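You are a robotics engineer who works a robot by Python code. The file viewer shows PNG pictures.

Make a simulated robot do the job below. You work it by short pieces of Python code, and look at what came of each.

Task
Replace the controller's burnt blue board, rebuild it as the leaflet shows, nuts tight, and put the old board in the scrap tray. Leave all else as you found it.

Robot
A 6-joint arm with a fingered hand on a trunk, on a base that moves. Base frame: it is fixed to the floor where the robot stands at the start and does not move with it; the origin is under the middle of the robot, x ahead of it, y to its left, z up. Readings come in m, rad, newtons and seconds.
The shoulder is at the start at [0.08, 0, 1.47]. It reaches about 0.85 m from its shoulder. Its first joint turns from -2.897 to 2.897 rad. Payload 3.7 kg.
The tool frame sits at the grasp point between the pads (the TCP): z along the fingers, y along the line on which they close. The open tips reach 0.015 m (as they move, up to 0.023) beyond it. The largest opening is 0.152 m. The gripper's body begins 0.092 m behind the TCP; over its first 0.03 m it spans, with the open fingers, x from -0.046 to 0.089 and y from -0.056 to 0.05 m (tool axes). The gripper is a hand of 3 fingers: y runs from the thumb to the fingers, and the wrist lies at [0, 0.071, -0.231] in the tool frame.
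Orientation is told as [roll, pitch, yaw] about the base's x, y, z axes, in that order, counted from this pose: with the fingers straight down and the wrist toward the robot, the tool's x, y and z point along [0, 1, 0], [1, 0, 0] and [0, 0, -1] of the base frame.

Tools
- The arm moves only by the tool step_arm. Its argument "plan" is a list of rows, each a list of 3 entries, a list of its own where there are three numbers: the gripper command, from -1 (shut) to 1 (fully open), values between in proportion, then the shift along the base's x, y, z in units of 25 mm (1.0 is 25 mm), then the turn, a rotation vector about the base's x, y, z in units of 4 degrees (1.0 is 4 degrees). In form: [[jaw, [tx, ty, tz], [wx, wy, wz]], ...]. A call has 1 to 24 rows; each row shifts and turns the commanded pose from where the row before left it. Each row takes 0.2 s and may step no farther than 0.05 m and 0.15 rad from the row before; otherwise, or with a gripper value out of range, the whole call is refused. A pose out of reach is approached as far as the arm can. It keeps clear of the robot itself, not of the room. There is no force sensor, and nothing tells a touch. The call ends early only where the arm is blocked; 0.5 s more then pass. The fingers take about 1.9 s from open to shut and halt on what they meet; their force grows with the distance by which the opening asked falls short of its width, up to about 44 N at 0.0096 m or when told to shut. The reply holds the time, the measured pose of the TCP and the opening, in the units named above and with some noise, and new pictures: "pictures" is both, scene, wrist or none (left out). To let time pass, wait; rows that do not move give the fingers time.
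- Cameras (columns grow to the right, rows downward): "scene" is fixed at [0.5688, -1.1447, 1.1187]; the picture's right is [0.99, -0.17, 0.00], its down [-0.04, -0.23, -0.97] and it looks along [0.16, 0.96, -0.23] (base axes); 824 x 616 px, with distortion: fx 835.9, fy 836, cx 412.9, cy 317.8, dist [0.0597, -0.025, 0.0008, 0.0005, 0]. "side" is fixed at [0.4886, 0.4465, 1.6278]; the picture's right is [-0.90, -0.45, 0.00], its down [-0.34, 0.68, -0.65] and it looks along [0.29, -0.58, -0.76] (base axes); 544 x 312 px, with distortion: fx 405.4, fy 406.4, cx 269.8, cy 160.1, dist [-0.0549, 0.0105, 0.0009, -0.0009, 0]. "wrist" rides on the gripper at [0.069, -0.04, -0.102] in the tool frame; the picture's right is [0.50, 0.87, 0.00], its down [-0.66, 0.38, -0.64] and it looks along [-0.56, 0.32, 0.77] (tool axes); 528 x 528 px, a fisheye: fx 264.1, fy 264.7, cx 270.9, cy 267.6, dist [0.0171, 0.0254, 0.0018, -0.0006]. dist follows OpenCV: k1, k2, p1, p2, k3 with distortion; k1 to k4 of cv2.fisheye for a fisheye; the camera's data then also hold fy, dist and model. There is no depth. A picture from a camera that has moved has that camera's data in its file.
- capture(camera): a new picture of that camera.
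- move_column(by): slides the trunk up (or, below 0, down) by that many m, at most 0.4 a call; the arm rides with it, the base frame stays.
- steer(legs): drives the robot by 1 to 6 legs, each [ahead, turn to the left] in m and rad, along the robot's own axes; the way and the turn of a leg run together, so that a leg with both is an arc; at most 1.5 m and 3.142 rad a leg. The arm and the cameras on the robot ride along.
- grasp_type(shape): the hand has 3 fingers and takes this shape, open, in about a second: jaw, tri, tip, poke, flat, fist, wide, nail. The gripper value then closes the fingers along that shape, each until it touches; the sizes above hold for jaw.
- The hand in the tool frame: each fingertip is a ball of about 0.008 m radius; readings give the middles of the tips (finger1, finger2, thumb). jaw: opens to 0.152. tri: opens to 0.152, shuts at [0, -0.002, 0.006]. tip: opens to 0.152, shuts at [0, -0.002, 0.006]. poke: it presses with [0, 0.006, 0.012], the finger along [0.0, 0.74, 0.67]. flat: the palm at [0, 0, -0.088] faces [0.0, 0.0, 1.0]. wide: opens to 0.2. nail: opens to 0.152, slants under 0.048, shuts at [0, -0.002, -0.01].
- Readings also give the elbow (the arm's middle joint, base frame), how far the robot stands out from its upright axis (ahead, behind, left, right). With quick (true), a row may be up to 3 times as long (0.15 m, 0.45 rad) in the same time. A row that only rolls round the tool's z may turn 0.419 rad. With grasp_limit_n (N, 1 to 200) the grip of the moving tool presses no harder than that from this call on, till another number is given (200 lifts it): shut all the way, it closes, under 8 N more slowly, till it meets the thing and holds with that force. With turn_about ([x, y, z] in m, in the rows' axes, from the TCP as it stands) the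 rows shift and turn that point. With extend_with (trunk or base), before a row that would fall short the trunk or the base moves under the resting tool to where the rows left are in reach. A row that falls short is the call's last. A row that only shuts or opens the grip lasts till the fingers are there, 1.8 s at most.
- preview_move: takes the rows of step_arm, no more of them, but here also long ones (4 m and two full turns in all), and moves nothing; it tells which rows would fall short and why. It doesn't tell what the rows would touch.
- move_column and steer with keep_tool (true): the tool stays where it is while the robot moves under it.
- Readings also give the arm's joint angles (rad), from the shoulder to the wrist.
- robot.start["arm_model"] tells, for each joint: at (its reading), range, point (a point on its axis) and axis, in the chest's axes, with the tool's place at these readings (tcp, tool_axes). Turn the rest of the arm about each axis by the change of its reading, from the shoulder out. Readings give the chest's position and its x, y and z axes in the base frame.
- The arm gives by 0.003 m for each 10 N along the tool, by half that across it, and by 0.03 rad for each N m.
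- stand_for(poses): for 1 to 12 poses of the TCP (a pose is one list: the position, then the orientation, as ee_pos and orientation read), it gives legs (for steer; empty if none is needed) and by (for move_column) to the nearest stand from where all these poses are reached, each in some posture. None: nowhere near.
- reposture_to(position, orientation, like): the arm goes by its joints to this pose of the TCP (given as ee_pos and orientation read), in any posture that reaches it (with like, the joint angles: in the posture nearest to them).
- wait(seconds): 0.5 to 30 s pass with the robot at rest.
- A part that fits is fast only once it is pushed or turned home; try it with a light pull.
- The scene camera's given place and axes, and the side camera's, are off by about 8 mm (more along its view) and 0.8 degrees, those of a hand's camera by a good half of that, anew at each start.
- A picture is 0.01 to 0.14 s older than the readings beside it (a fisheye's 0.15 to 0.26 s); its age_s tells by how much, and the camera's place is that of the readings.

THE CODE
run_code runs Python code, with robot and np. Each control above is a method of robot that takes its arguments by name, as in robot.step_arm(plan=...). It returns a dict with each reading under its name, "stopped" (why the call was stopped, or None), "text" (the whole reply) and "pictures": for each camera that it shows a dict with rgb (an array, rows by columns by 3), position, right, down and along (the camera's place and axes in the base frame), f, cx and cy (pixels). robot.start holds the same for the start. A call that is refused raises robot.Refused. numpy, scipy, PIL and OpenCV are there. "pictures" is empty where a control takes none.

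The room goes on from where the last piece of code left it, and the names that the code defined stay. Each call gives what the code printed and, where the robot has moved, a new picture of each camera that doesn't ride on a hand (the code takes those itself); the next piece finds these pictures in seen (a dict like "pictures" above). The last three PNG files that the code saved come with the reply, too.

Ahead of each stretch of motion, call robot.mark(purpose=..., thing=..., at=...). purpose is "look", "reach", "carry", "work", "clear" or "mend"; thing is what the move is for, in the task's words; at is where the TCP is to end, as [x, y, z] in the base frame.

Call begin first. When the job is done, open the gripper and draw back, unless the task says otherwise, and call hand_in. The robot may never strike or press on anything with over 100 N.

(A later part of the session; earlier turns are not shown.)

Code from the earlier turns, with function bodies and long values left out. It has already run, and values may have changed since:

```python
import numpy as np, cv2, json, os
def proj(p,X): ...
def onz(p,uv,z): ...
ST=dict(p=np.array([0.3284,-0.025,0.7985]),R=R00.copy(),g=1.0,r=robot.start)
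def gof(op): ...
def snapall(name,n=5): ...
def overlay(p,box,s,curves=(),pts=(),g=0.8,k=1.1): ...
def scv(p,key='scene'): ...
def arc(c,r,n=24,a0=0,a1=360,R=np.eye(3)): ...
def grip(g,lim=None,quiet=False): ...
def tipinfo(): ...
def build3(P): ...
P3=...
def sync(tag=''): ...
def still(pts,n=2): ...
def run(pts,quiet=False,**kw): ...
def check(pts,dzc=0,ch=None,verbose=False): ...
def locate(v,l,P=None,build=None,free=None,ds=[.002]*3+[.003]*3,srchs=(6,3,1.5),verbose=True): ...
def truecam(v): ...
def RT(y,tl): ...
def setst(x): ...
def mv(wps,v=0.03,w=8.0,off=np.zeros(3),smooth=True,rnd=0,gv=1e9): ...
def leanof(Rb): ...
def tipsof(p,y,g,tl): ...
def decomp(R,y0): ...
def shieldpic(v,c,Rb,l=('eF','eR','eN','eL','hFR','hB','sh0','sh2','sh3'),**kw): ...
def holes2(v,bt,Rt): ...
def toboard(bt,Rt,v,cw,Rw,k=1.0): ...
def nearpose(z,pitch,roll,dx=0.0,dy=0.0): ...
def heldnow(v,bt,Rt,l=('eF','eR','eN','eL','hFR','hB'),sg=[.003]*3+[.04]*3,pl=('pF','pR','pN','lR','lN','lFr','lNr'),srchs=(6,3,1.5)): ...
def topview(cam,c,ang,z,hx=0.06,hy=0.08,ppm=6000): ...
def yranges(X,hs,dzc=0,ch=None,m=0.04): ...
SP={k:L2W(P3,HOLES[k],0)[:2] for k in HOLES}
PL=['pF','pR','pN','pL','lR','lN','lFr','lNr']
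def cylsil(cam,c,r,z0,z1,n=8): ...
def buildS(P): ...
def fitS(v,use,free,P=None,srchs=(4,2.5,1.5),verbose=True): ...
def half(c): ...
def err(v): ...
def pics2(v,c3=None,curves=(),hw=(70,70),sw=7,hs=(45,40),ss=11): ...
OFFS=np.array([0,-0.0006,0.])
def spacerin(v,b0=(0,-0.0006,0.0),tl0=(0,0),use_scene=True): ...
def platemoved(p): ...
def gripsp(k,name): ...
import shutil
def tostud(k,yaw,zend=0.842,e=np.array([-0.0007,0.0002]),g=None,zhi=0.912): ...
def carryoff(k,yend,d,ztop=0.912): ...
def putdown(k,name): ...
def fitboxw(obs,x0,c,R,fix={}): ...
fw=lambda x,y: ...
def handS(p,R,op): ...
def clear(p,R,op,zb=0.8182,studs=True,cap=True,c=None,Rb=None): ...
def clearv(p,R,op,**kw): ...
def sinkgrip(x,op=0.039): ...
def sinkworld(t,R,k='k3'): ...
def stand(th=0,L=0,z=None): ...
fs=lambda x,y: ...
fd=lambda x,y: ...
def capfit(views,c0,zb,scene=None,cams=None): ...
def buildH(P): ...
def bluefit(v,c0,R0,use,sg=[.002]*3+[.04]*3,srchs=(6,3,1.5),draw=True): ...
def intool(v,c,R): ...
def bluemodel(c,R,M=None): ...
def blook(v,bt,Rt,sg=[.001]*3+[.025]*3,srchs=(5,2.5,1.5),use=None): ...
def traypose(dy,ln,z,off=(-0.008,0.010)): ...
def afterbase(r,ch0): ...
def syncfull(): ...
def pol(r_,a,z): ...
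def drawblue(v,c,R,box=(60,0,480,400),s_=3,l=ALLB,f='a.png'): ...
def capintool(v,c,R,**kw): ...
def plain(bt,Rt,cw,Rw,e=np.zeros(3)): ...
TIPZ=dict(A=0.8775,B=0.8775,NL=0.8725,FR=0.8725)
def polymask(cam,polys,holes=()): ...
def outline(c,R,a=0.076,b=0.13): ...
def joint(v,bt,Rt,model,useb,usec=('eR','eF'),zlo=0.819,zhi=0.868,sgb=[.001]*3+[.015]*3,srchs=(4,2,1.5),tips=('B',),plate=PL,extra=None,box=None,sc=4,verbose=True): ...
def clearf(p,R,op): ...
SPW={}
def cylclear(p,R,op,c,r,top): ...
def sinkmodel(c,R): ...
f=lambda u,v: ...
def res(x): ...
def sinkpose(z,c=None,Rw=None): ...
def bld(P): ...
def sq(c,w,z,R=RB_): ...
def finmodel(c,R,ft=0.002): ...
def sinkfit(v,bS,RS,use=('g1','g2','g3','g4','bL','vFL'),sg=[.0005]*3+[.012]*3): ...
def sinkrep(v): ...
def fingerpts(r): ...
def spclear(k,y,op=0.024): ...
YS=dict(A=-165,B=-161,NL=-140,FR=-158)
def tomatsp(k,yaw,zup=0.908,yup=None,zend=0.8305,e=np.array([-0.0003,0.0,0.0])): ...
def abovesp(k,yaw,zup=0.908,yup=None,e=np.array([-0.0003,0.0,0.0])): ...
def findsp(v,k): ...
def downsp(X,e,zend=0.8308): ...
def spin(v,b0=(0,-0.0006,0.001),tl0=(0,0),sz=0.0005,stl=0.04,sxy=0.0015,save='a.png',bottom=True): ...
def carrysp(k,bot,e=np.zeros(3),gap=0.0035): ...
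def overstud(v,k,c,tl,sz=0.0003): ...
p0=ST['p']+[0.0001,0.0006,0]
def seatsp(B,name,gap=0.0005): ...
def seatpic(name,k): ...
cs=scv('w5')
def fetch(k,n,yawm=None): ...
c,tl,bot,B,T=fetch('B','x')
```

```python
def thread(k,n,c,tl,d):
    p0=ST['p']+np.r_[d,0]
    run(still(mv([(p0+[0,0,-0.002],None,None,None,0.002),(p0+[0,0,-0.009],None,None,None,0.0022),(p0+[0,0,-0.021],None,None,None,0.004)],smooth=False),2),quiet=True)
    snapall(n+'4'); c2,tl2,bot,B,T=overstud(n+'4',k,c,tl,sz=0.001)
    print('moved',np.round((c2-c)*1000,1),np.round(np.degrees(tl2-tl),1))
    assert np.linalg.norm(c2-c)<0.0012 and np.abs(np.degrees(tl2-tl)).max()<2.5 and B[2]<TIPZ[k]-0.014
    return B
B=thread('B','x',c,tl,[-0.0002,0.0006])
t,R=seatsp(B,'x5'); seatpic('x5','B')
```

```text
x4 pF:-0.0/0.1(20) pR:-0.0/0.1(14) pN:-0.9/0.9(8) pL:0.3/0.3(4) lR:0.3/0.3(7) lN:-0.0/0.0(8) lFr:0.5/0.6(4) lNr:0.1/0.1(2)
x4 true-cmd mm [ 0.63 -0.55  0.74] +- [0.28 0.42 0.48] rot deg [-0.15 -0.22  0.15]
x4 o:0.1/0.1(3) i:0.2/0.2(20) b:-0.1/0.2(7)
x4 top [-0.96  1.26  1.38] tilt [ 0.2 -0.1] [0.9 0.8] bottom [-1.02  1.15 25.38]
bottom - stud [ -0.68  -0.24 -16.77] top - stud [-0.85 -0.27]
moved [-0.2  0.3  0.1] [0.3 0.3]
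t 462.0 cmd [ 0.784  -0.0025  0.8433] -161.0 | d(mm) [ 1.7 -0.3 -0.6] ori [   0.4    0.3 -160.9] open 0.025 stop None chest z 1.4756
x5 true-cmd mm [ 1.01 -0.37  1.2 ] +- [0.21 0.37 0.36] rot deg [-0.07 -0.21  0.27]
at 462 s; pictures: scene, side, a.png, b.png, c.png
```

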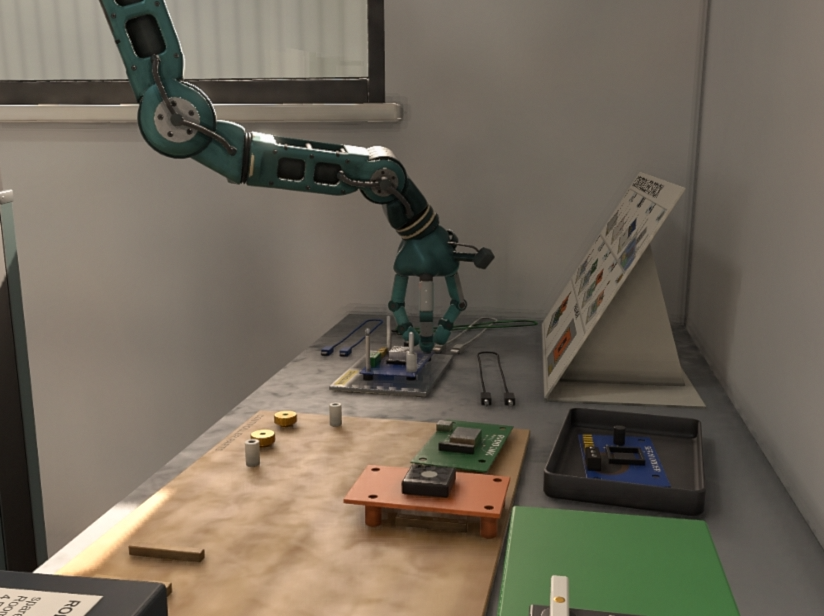

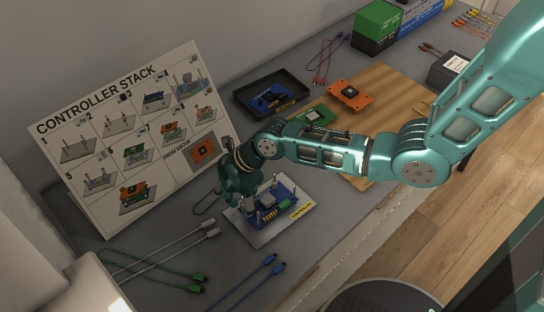

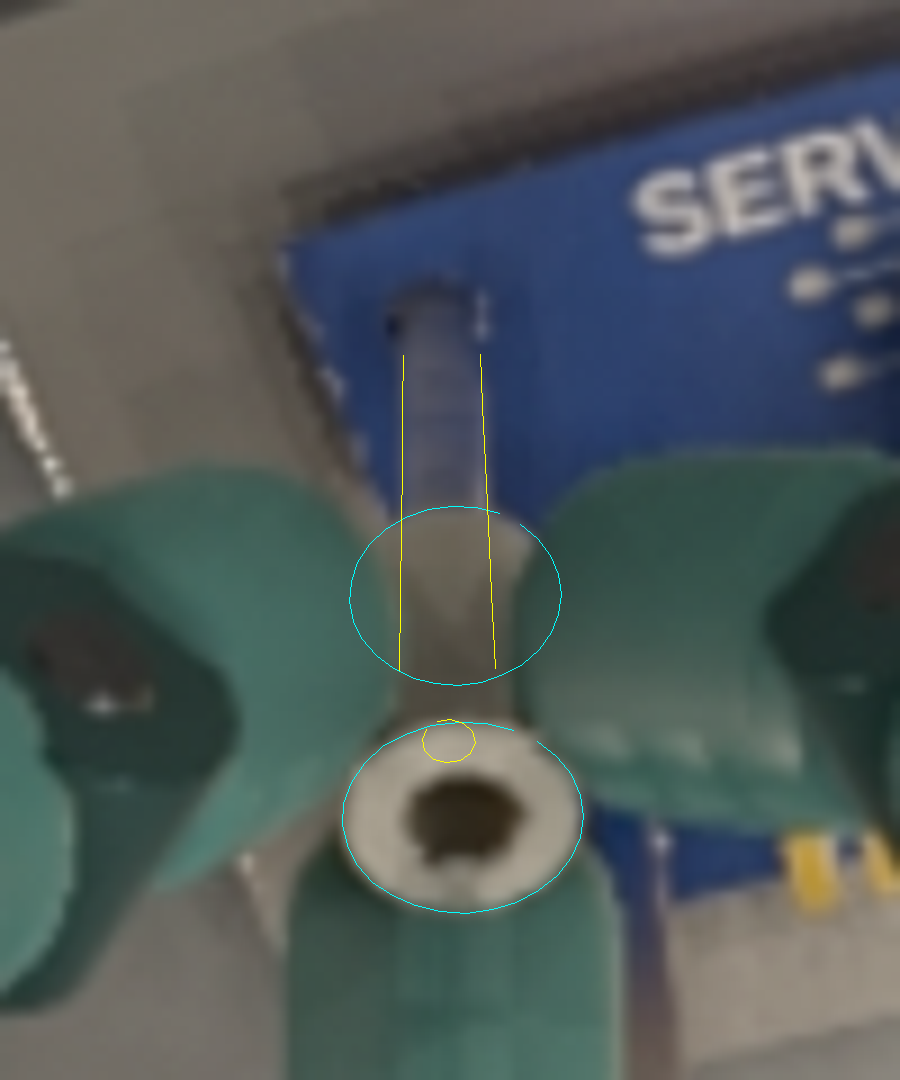

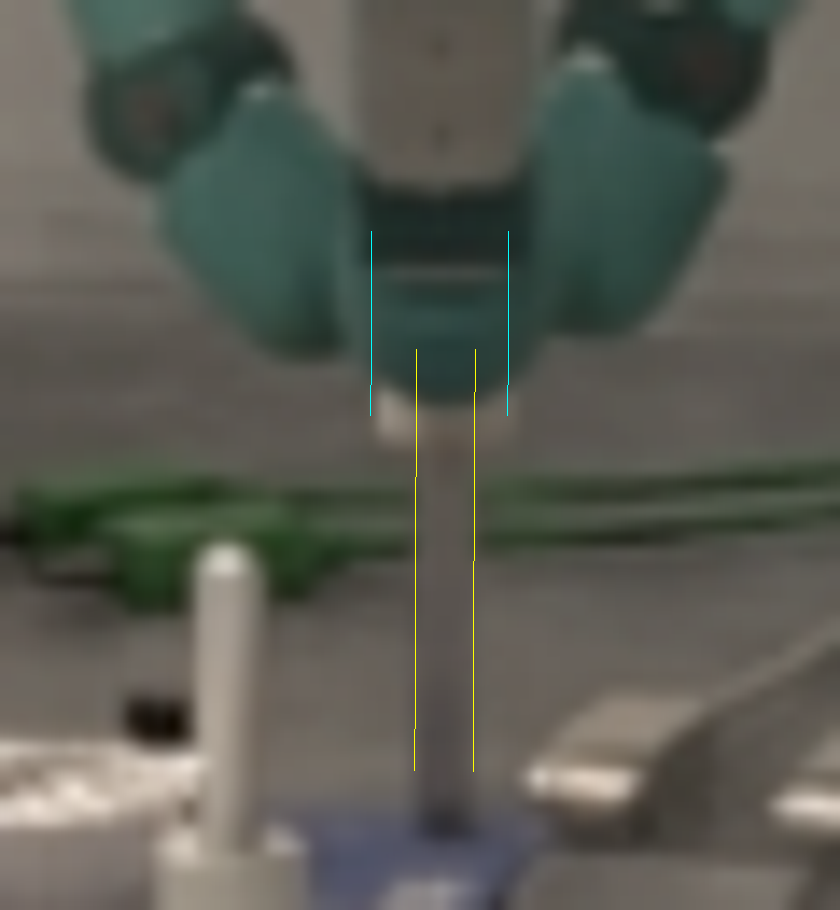

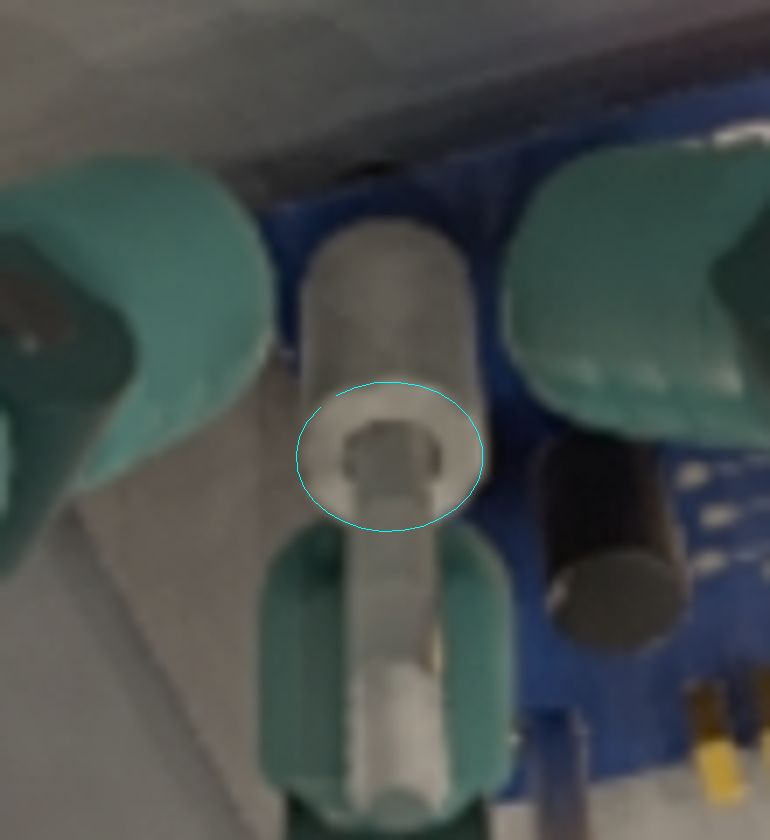

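```python
SPW['NL']=SPW['NL']+[0.0005,-0.0003,0]
c,tl,bot,B,T=fetch('NL','y',yawm=-155)
```

```text
sync above [0.6 0.2 0.1]
y0 o:-0.2/0.2(28) i:-0.9/0.9(20) s:-0.2/0.4(12)
spacer [ 0.635  -0.2544] vs expected [ 0.7 -0.5] arm err [ 0.4  0.2 -0.4]
y1 o:0.4/0.4(25) i:0.1/0.1(20) b:0.1/0.1(9)
y1 top [-0.86  0.54  1.2 ] tilt [-0.6 -0.7] [1.  0.8] bottom [-1.14  0.78 25.2 ]
tips [[11.9, 7.4, 6.1], [-10.9, 7.1, 5.5], [0.6, -12.2, 5.8]] centre [0.6 0.9] r 13.1
y2 o:0.3/0.3(8) i:0.3/0.3(20) b:0.1/0.1(6)
y2 top [-1.15  2.36  1.23] tilt [-0.3 -1.2] [1.3 1.2] bottom [-1.66  2.49 25.23]
t 471.9 cmd [0.735  0.0202 0.9012] -140.0 | d(mm) [1.  0.6 0.3] ori [   0.2    0.3 -140.1] open 0.0108 stop None chest z 1.4756
y3 pF:-0.1/0.1(20) pR:0.1/0.1(13) pN:-0.6/0.6(6) pL:0.2/0.2(13) lR:0.2/0.3(7) lN:-0.2/0.2(18) lFr:-0.3/0.3(5) lNr:-0.1/0.1(5)
y3 true-cmd mm [0.05 0.24 1.07] +- [0.35 0.37 0.43] rot deg [ 0.04 -0.14 -0.21]
y3 o:1.2/1.2(3) i:0.3/0.3(20) b:-0.2/0.2(6)
y3 top [-0.93  2.27  1.25] tilt [ 0.3 -0.2] [0.9 0.9] bottom [-1.02  2.16 25.25]
bottom - stud [0.48 0.59 4.55] top - stud [0.39 0.43]
at 472 s; pictures: scene, side, c.png, a.png, b.png
```

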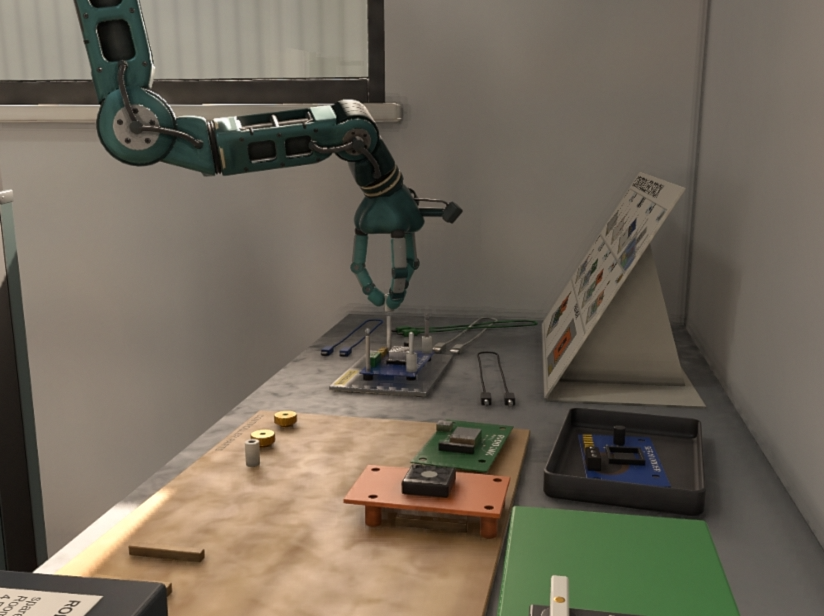

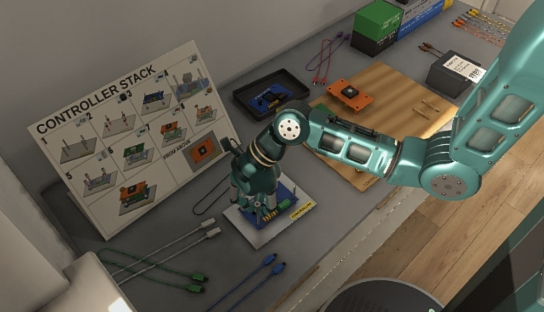

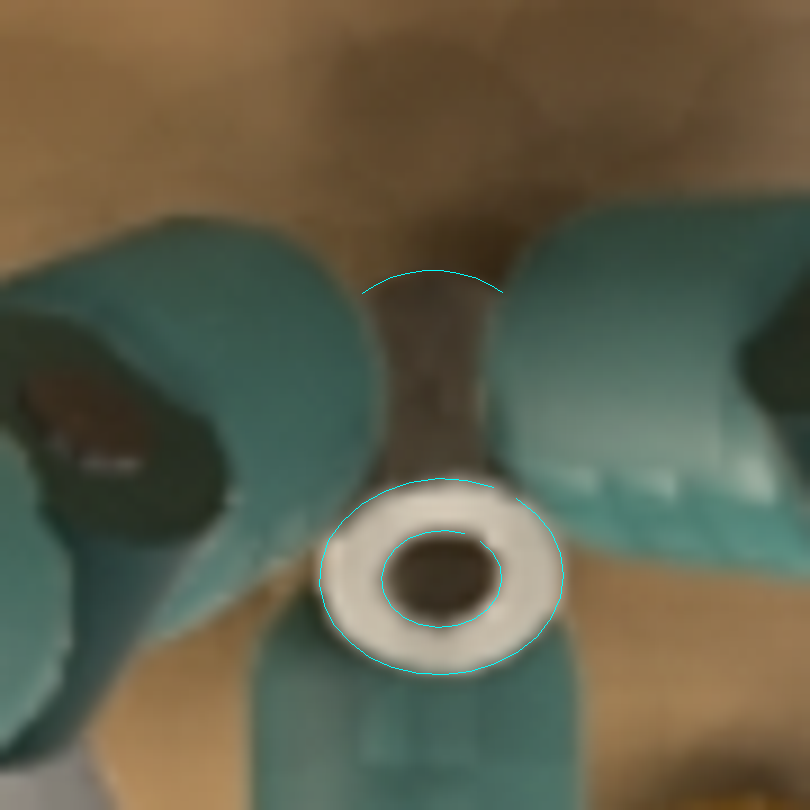

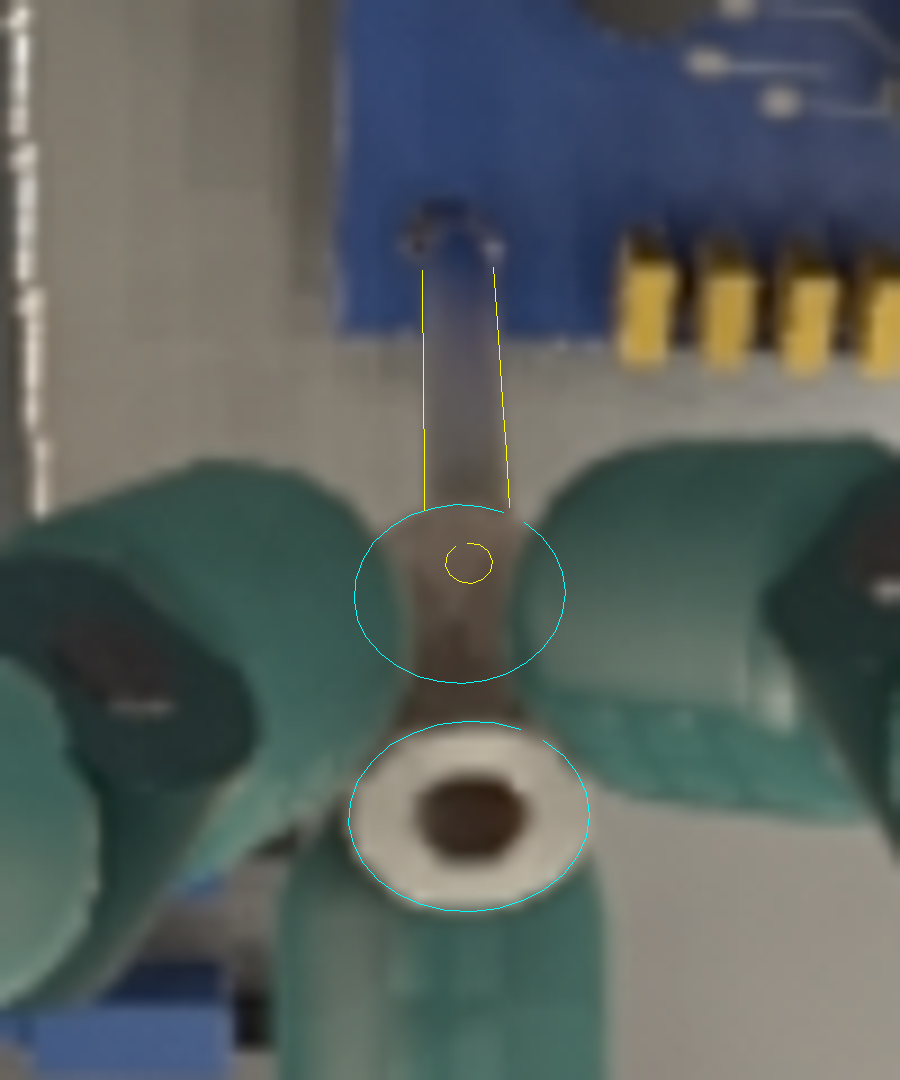

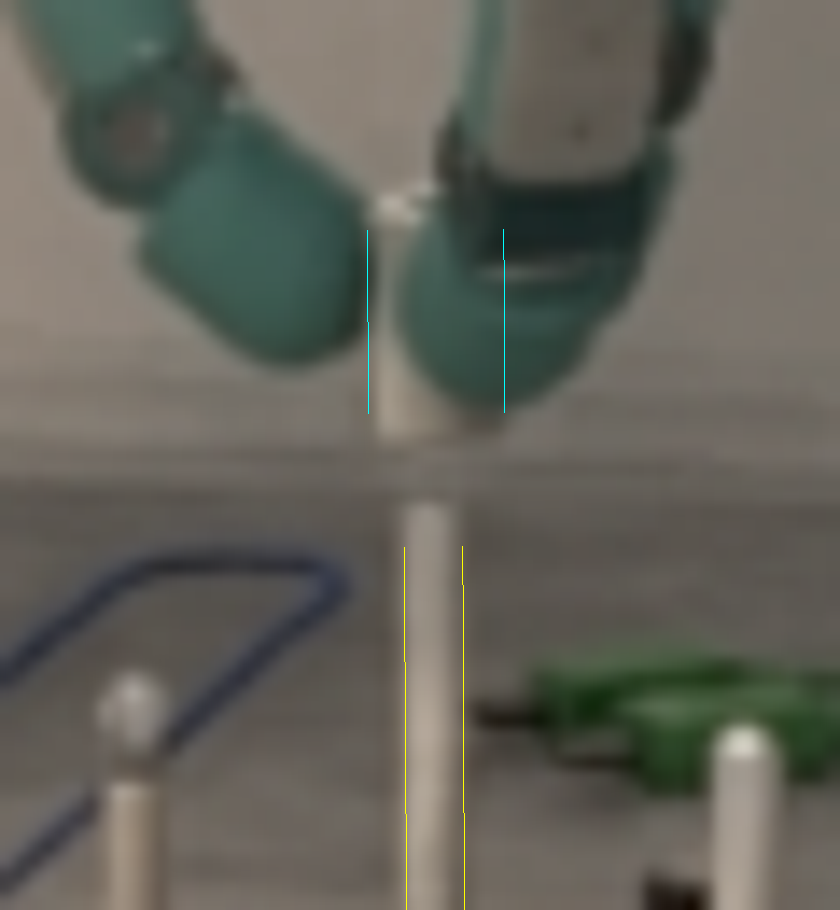

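```python
B=thread('NL','y',c,tl,[-0.0009,-0.0005])
t,R=seatsp(B,'y5',gap=0.0012); seatpic('y5','NL')
print(onz(scv('y5'),[252,441.5],0.83),SPW['A'])
```

```text
y4 pF:-0.1/0.1(20) pR:-0.0/0.1(12) pN:-0.7/0.7(2) pL:0.1/0.1(12) lR:0.2/0.2(6) lN:-0.3/0.3(6) lFr:-0.1/0.1(5) lNr:-0.4/0.4(5)
y4 true-cmd mm [0.26 0.2  1.01] +- [0.29 0.32 0.43] rot deg [-0.02 -0.18 -0.16]
y4 o:-0.1/0.3(4) i:0.4/0.4(20) b:0.2/0.2(5)
y4 top [-1.09  2.39  1.73] tilt [-0.  -0.8] [1.  0.8] bottom [-1.44  2.39 25.72]
bottom - stud [ -0.64   0.19 -17.  ] top - stud [-0.49 -0.06]
moved [-0.2  0.1  0.5] [-0.3 -0.6]
t 477.3 cmd [0.7341 0.0197 0.8441] -140.0 | d(mm) [ 0.7  0.2 -0. ] ori [   0.2    0.3 -140.1] open 0.0242 stop None chest z 1.4756
y5 true-cmd mm [0.41 0.12 0.89] +- [0.21 0.24 0.36] rot deg [ 0.09 -0.18 -0.06]
[ 0.5455 -0.3555  0.83  ] [ 0.5465 -0.3588  0.83  ]
at 477 s; pictures: scene, side, a.png, b.png, c.png
```

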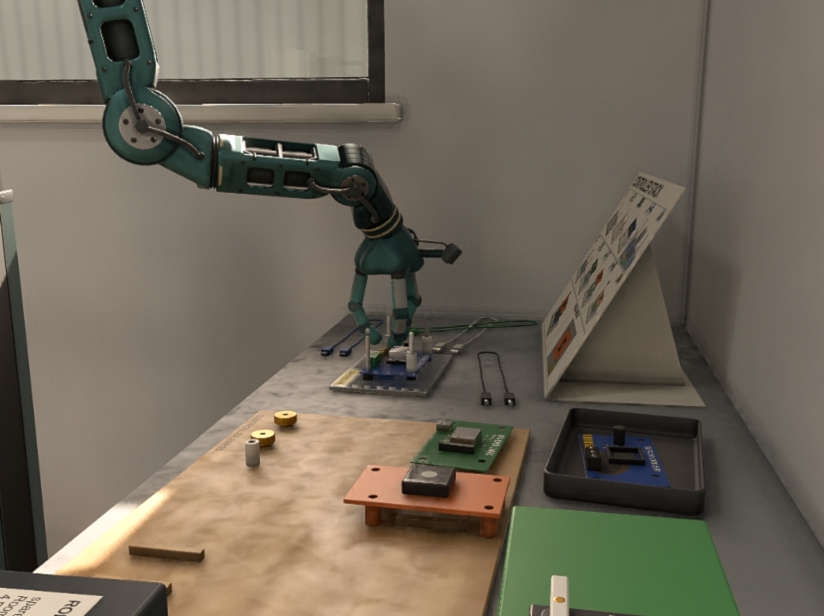

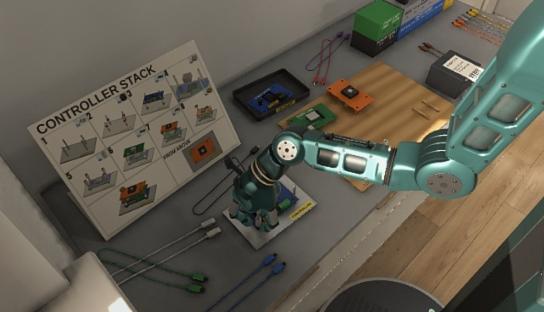

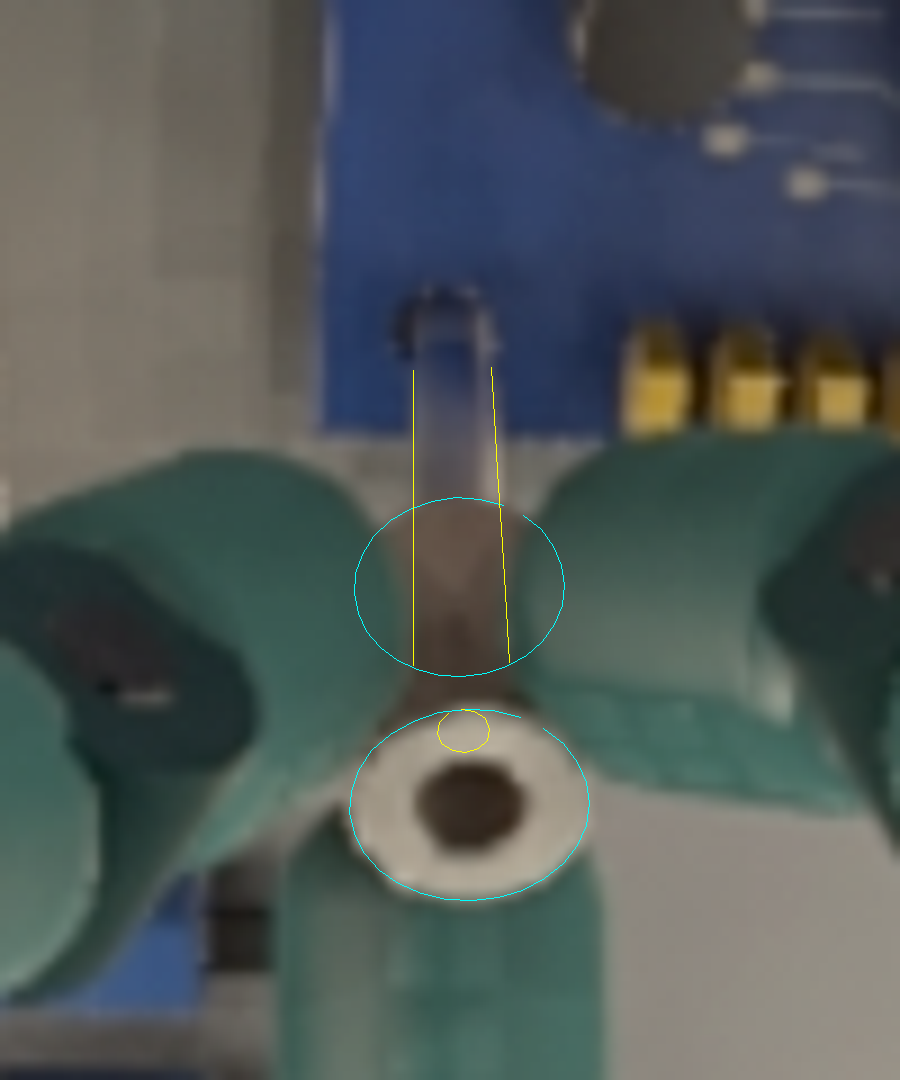

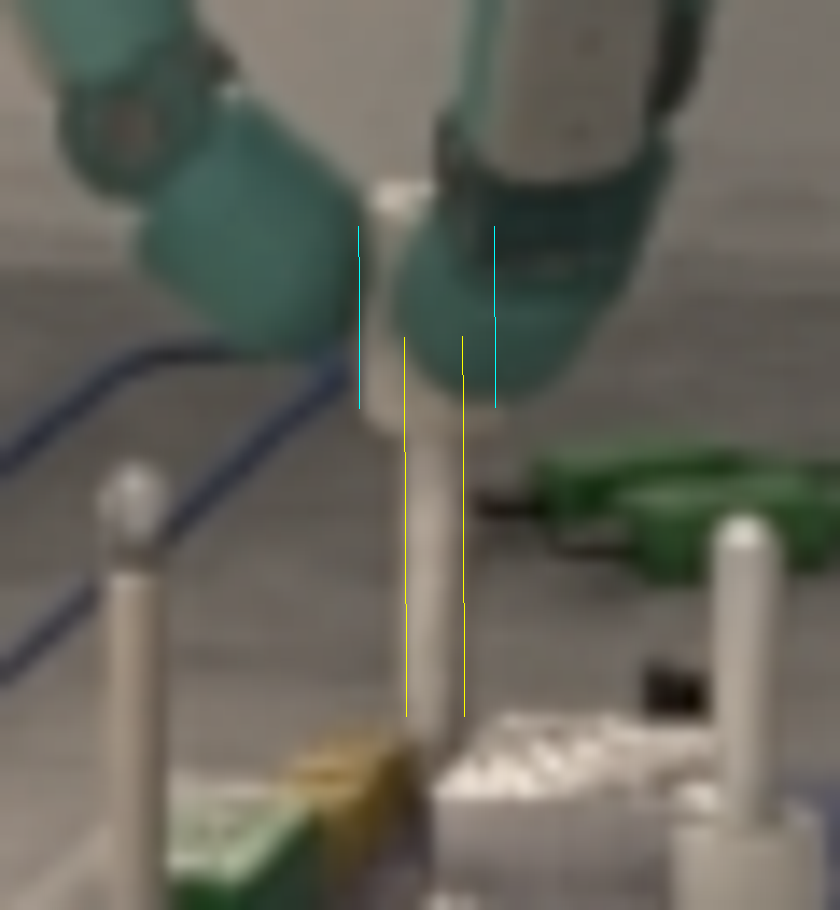

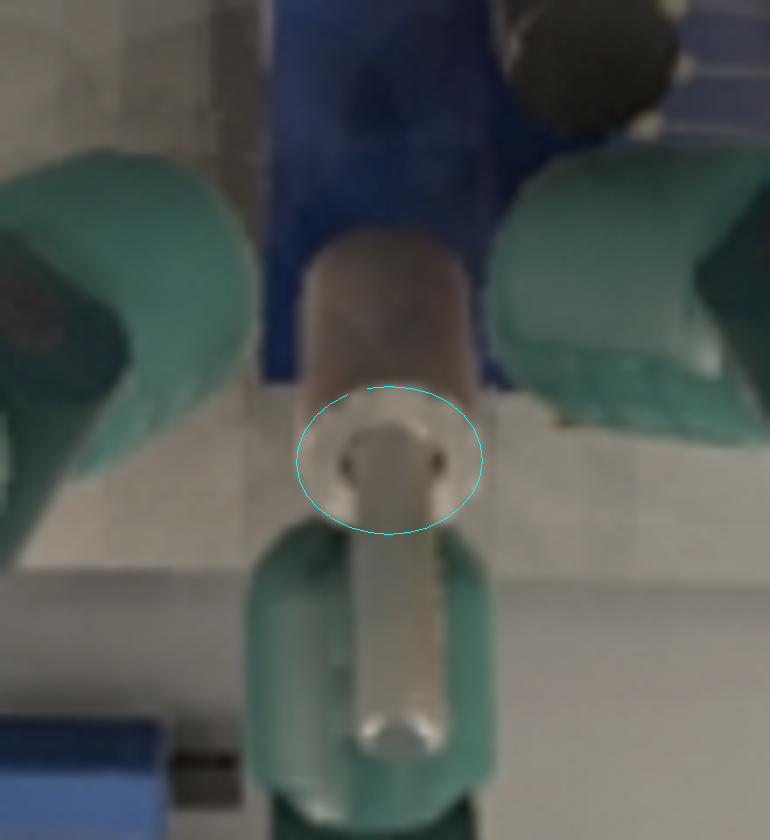

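```python
SPW['A']=np.array([0.546,-0.3575,0.830])
c,tl,bot,B,T=fetch('A','z',yawm=-168)
```

```text
sync go [ 0.2  0.  -0.6]
z0 o:-0.1/0.3(28) i:-0.7/0.7(20) s:-0.3/0.6(12)
spacer [ 0.5449 -0.3553] vs expected [-1.1  2.2] arm err [0.2 0.4 0.2]
z1 o:0.5/0.5(28) i:-0.1/0.2(20) b:0.1/0.1(9)
z1 top [-0.46 -0.44  1.25] tilt [-0.4 -0.6] [1.  0.8] bottom [-0.72 -0.28 25.25]
tips [[11.5, 6.9, 5.9], [-11.1, 6.8, 5.4], [-0.5, -11.9, 5.2]] centre [0.2 0.9] r 12.8
z2 o:0.1/0.6(8) i:-0.8/0.8(6) b:-0.1/0.2(7)
z2 top [-1.06 -2.12  1.24] tilt [1.7 1.5] [1.8 1.2] bottom [-0.45 -2.82 25.22]
sync grip [-0.3 -0.6  0.5]
t 487.5 cmd [ 0.6872 -0.0829  0.9062] -165.0 | d(mm) [0.2 0.8 0.3] ori [   0.5    0.3 -165.1] open 0.0131 stop None chest z 1.4756
z3 pF:-0.0/0.1(20) pR:0.0/0.1(14) pN:-0.9/0.9(2) pL:0.1/0.1(10) lR:0.1/0.1(7) lN:-0.0/0.1(11) lFr:0.3/0.3(5) lNr:-0.0/0.1(5)
z3 true-cmd mm [-0.44  0.49  0.34] +- [0.35 0.31 0.36] rot deg [-0.31 -0.2  -0.26]
z3 o:0.2/0.3(7) i:0.1/0.1(3) b:0.1/0.3(4)
z3 top [-1.05 -2.19  1.25] tilt [1.7 1.3] [1.1 0.9] bottom [-0.51 -2.89 25.23]
bottom - stud [-0.59  1.01  3.83] top - stud [-1.49  1.49]
at 488 s; pictures: scene, side, c.png, a.png, b.png
```

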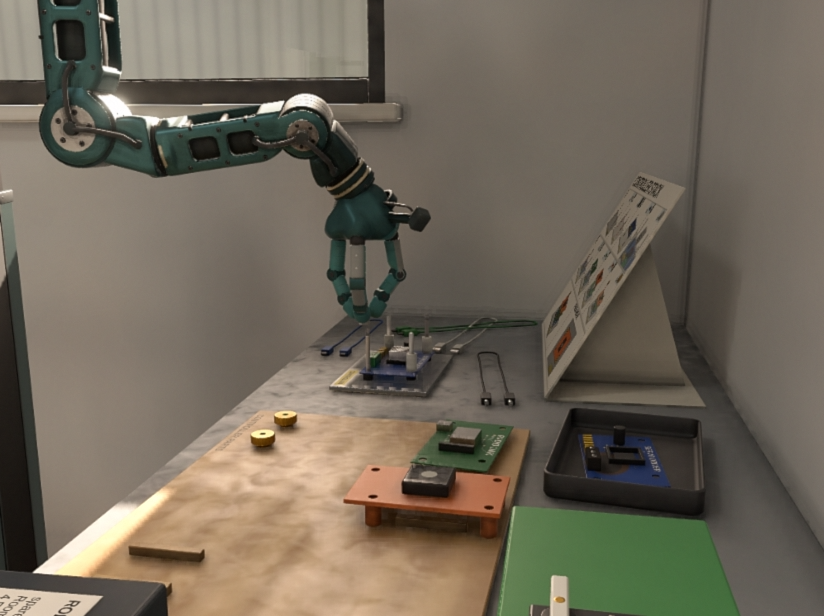

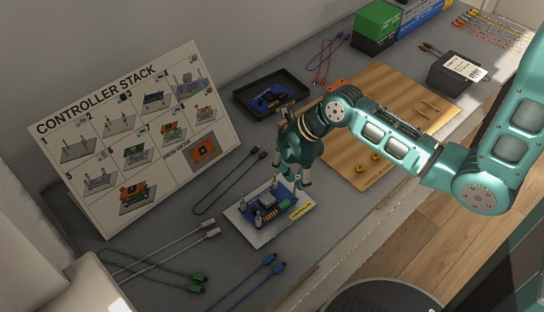

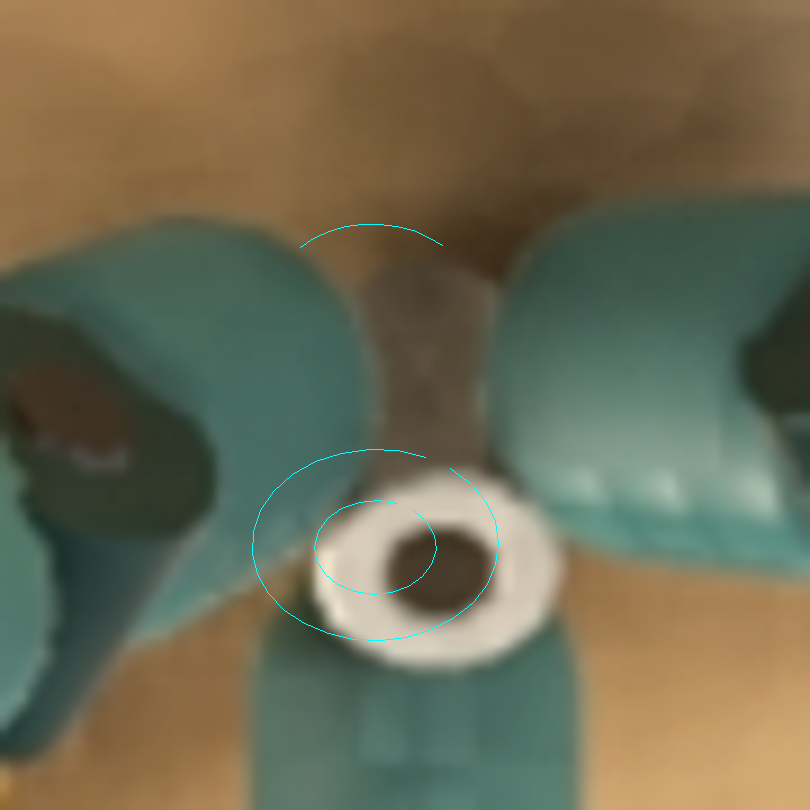

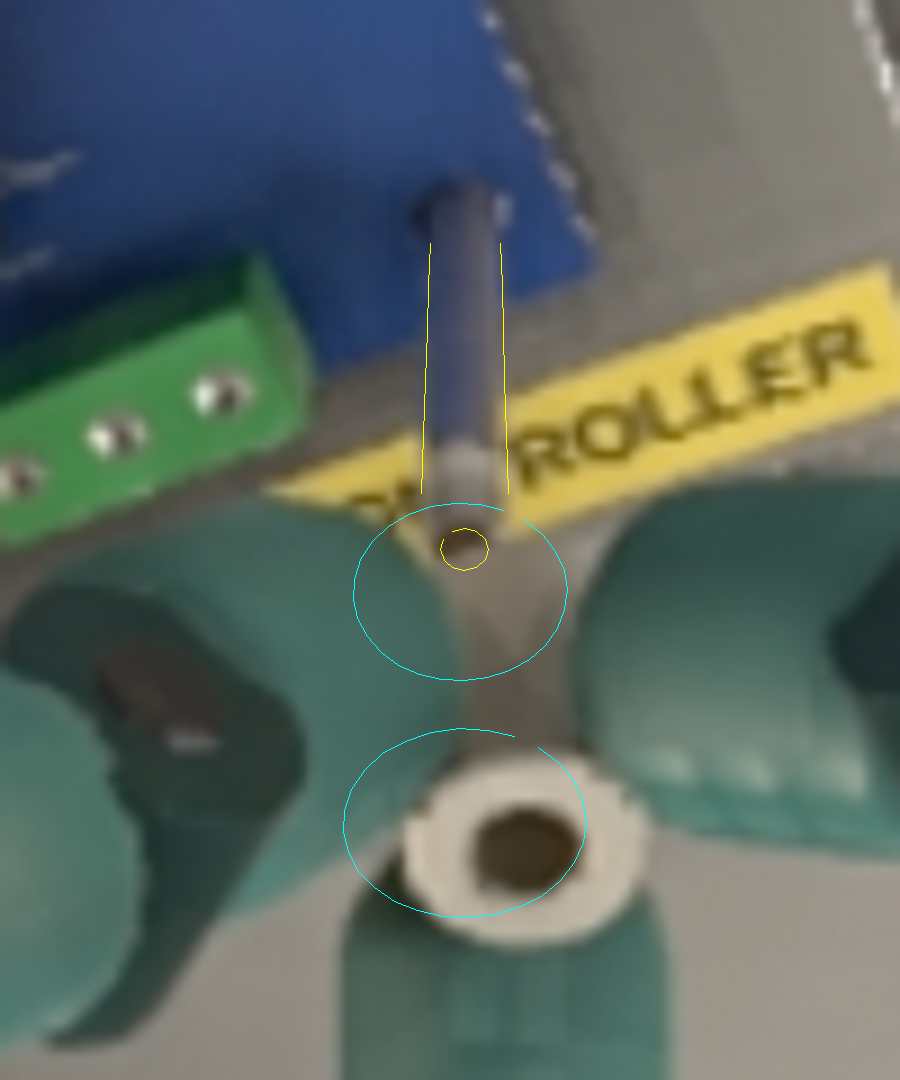

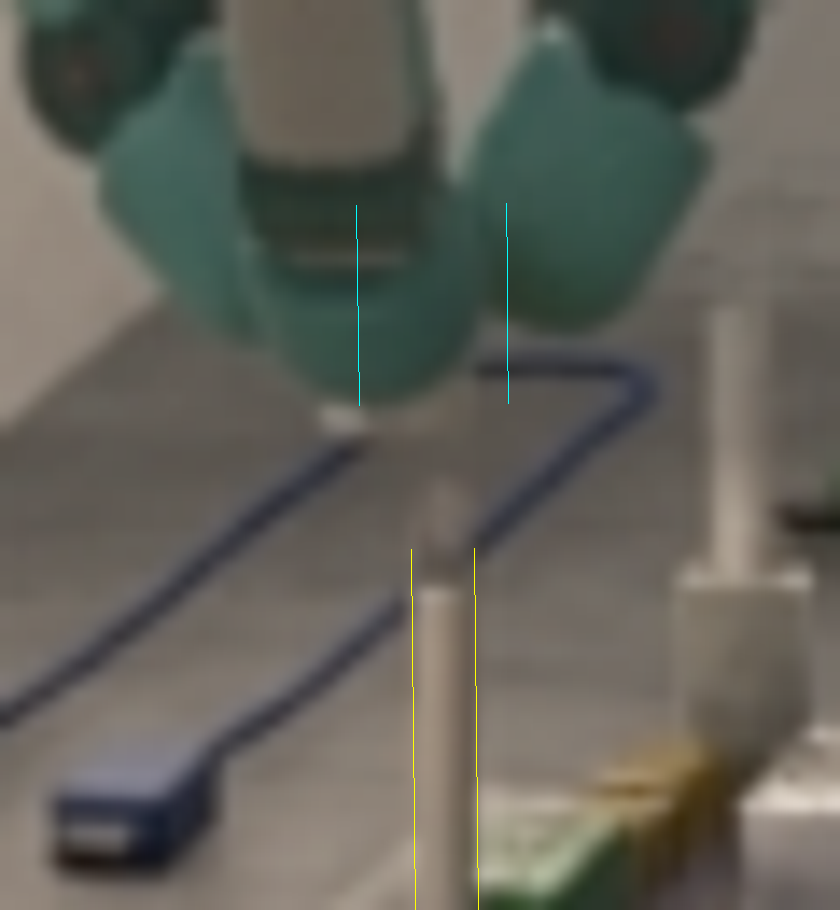

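```python
c,tl,bot=spin('z2',b0=(-0.0009,0.0018,0.00125),sz=0.0003,save='c.png')
c,tl,bot,B,T=overstud('z3','A',c,tl)
```

```text
z2 o:-0.0/0.1(10) i:0.3/0.3(20) b:0.1/0.1(6)
z2 top [-0.95  1.93  1.29] tilt [ 0.6 -1.1] [1.3 0.9] bottom [-1.42  1.68 25.29]
z3 pF:-0.0/0.1(20) pR:0.0/0.1(14) pN:-0.9/0.9(2) pL:0.1/0.1(10) lR:0.1/0.1(7) lN:-0.0/0.1(11) lFr:0.3/0.3(5) lNr:-0.0/0.1(5)
z3 true-cmd mm [-0.44  0.49  0.34] +- [0.35 0.31 0.36] rot deg [-0.31 -0.2  -0.26]
z3 o:0.4/0.4(5) i:0.4/0.4(20) b:0.0/0.1(5)
z3 top [-1.13  1.79  1.33] tilt [ 0.8 -0.8] [0.9 0.9] bottom [-1.46  1.44 25.32]
bottom - stud [-5.02  0.84  3.73] top - stud [-5.36  0.56]
at 488 s; pictures: c.png, a.png, b.png
```

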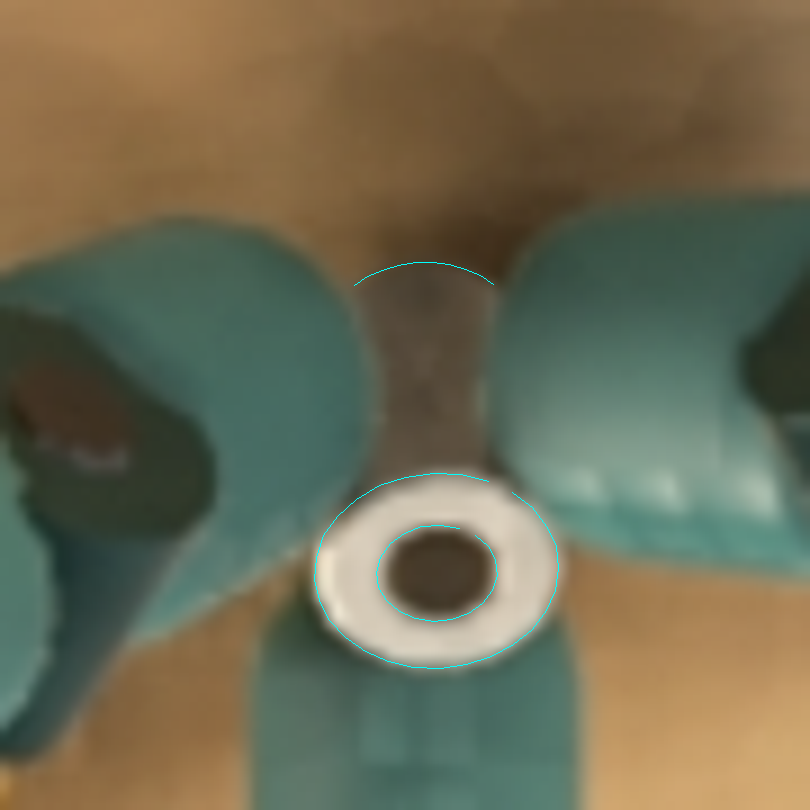

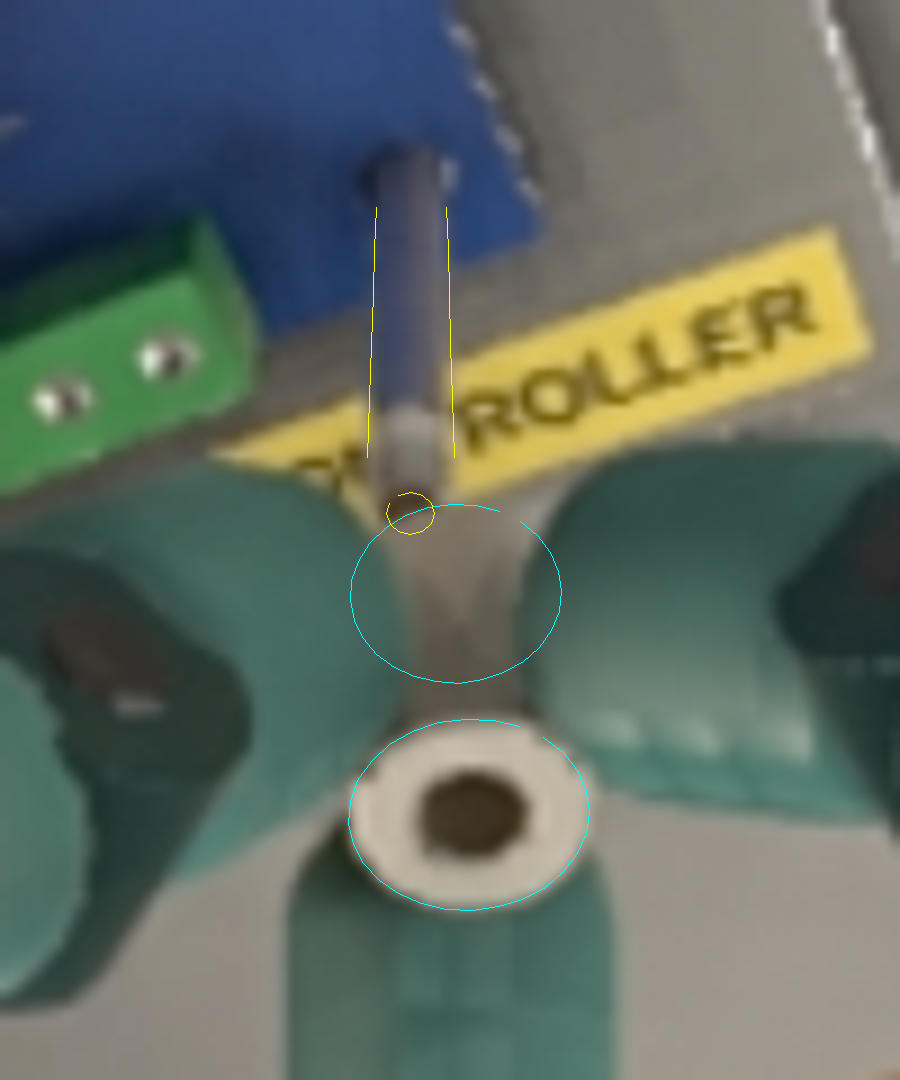

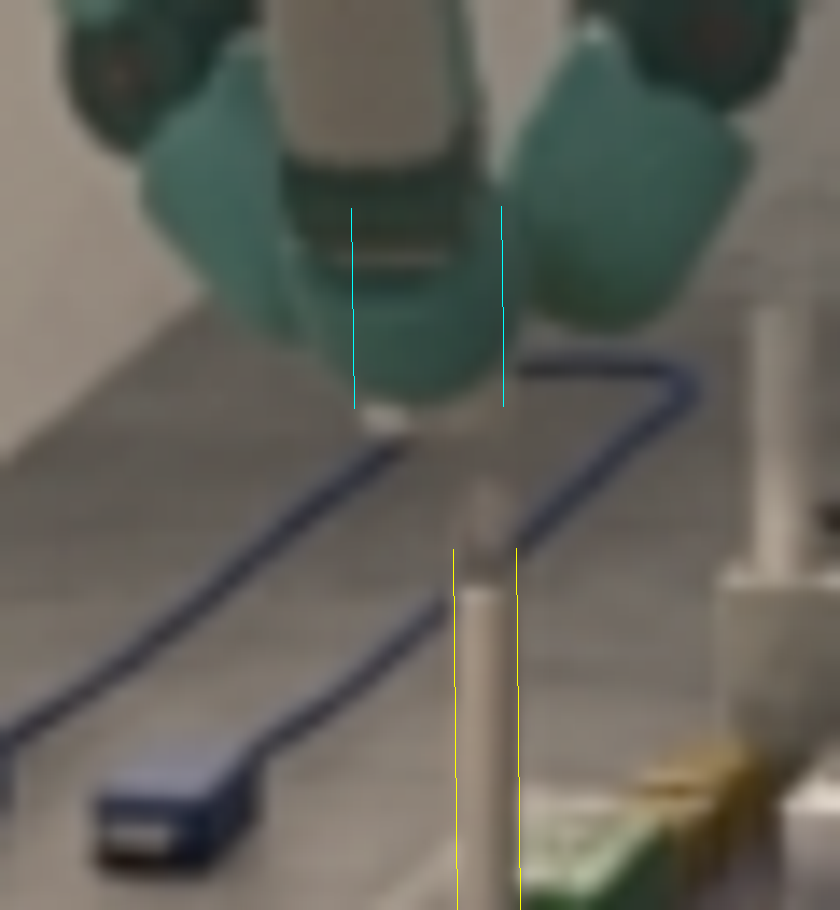

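```python
run(still(mv([(ST['p']+[0.0043,-0.0007,-0.0008],None,None,None,0.003)],smooth=False),2))
snapall('z3'); c,tl,bot,B,T=overstud('z3','A',c,tl)
```

```text
t 488.4 cmd [ 0.6915 -0.0836  0.9054] -165.0 | d(mm) [-0.8 -0.   1. ] ori [   0.4    0.2 -165.1] open 0.0131 stop None chest z 1.4756
z3 pF:-0.1/0.1(20) pR:0.0/0.1(14) pL:0.1/0.1(11) lR:0.1/0.1(7) lN:-0.1/0.1(3) lFr:0.4/0.4(5) lNr:-0.1/0.1(2)
z3 true-cmd mm [-0.67  0.47  0.53] +- [0.34 0.32 0.42] rot deg [-0.33 -0.13 -0.27]
z3 o:0.3/0.3(4) i:0.3/0.3(20) b:0.1/0.1(8)
z3 top [-1.14  1.88  1.36] tilt [ 0.8 -0.6] [0.9 0.7] bottom [-1.39  1.56 25.36]
bottom - stud [-1.08  0.    3.08] top - stud [-1.38 -0.18]
at 488 s; pictures: scene, side, a.png, b.png
```

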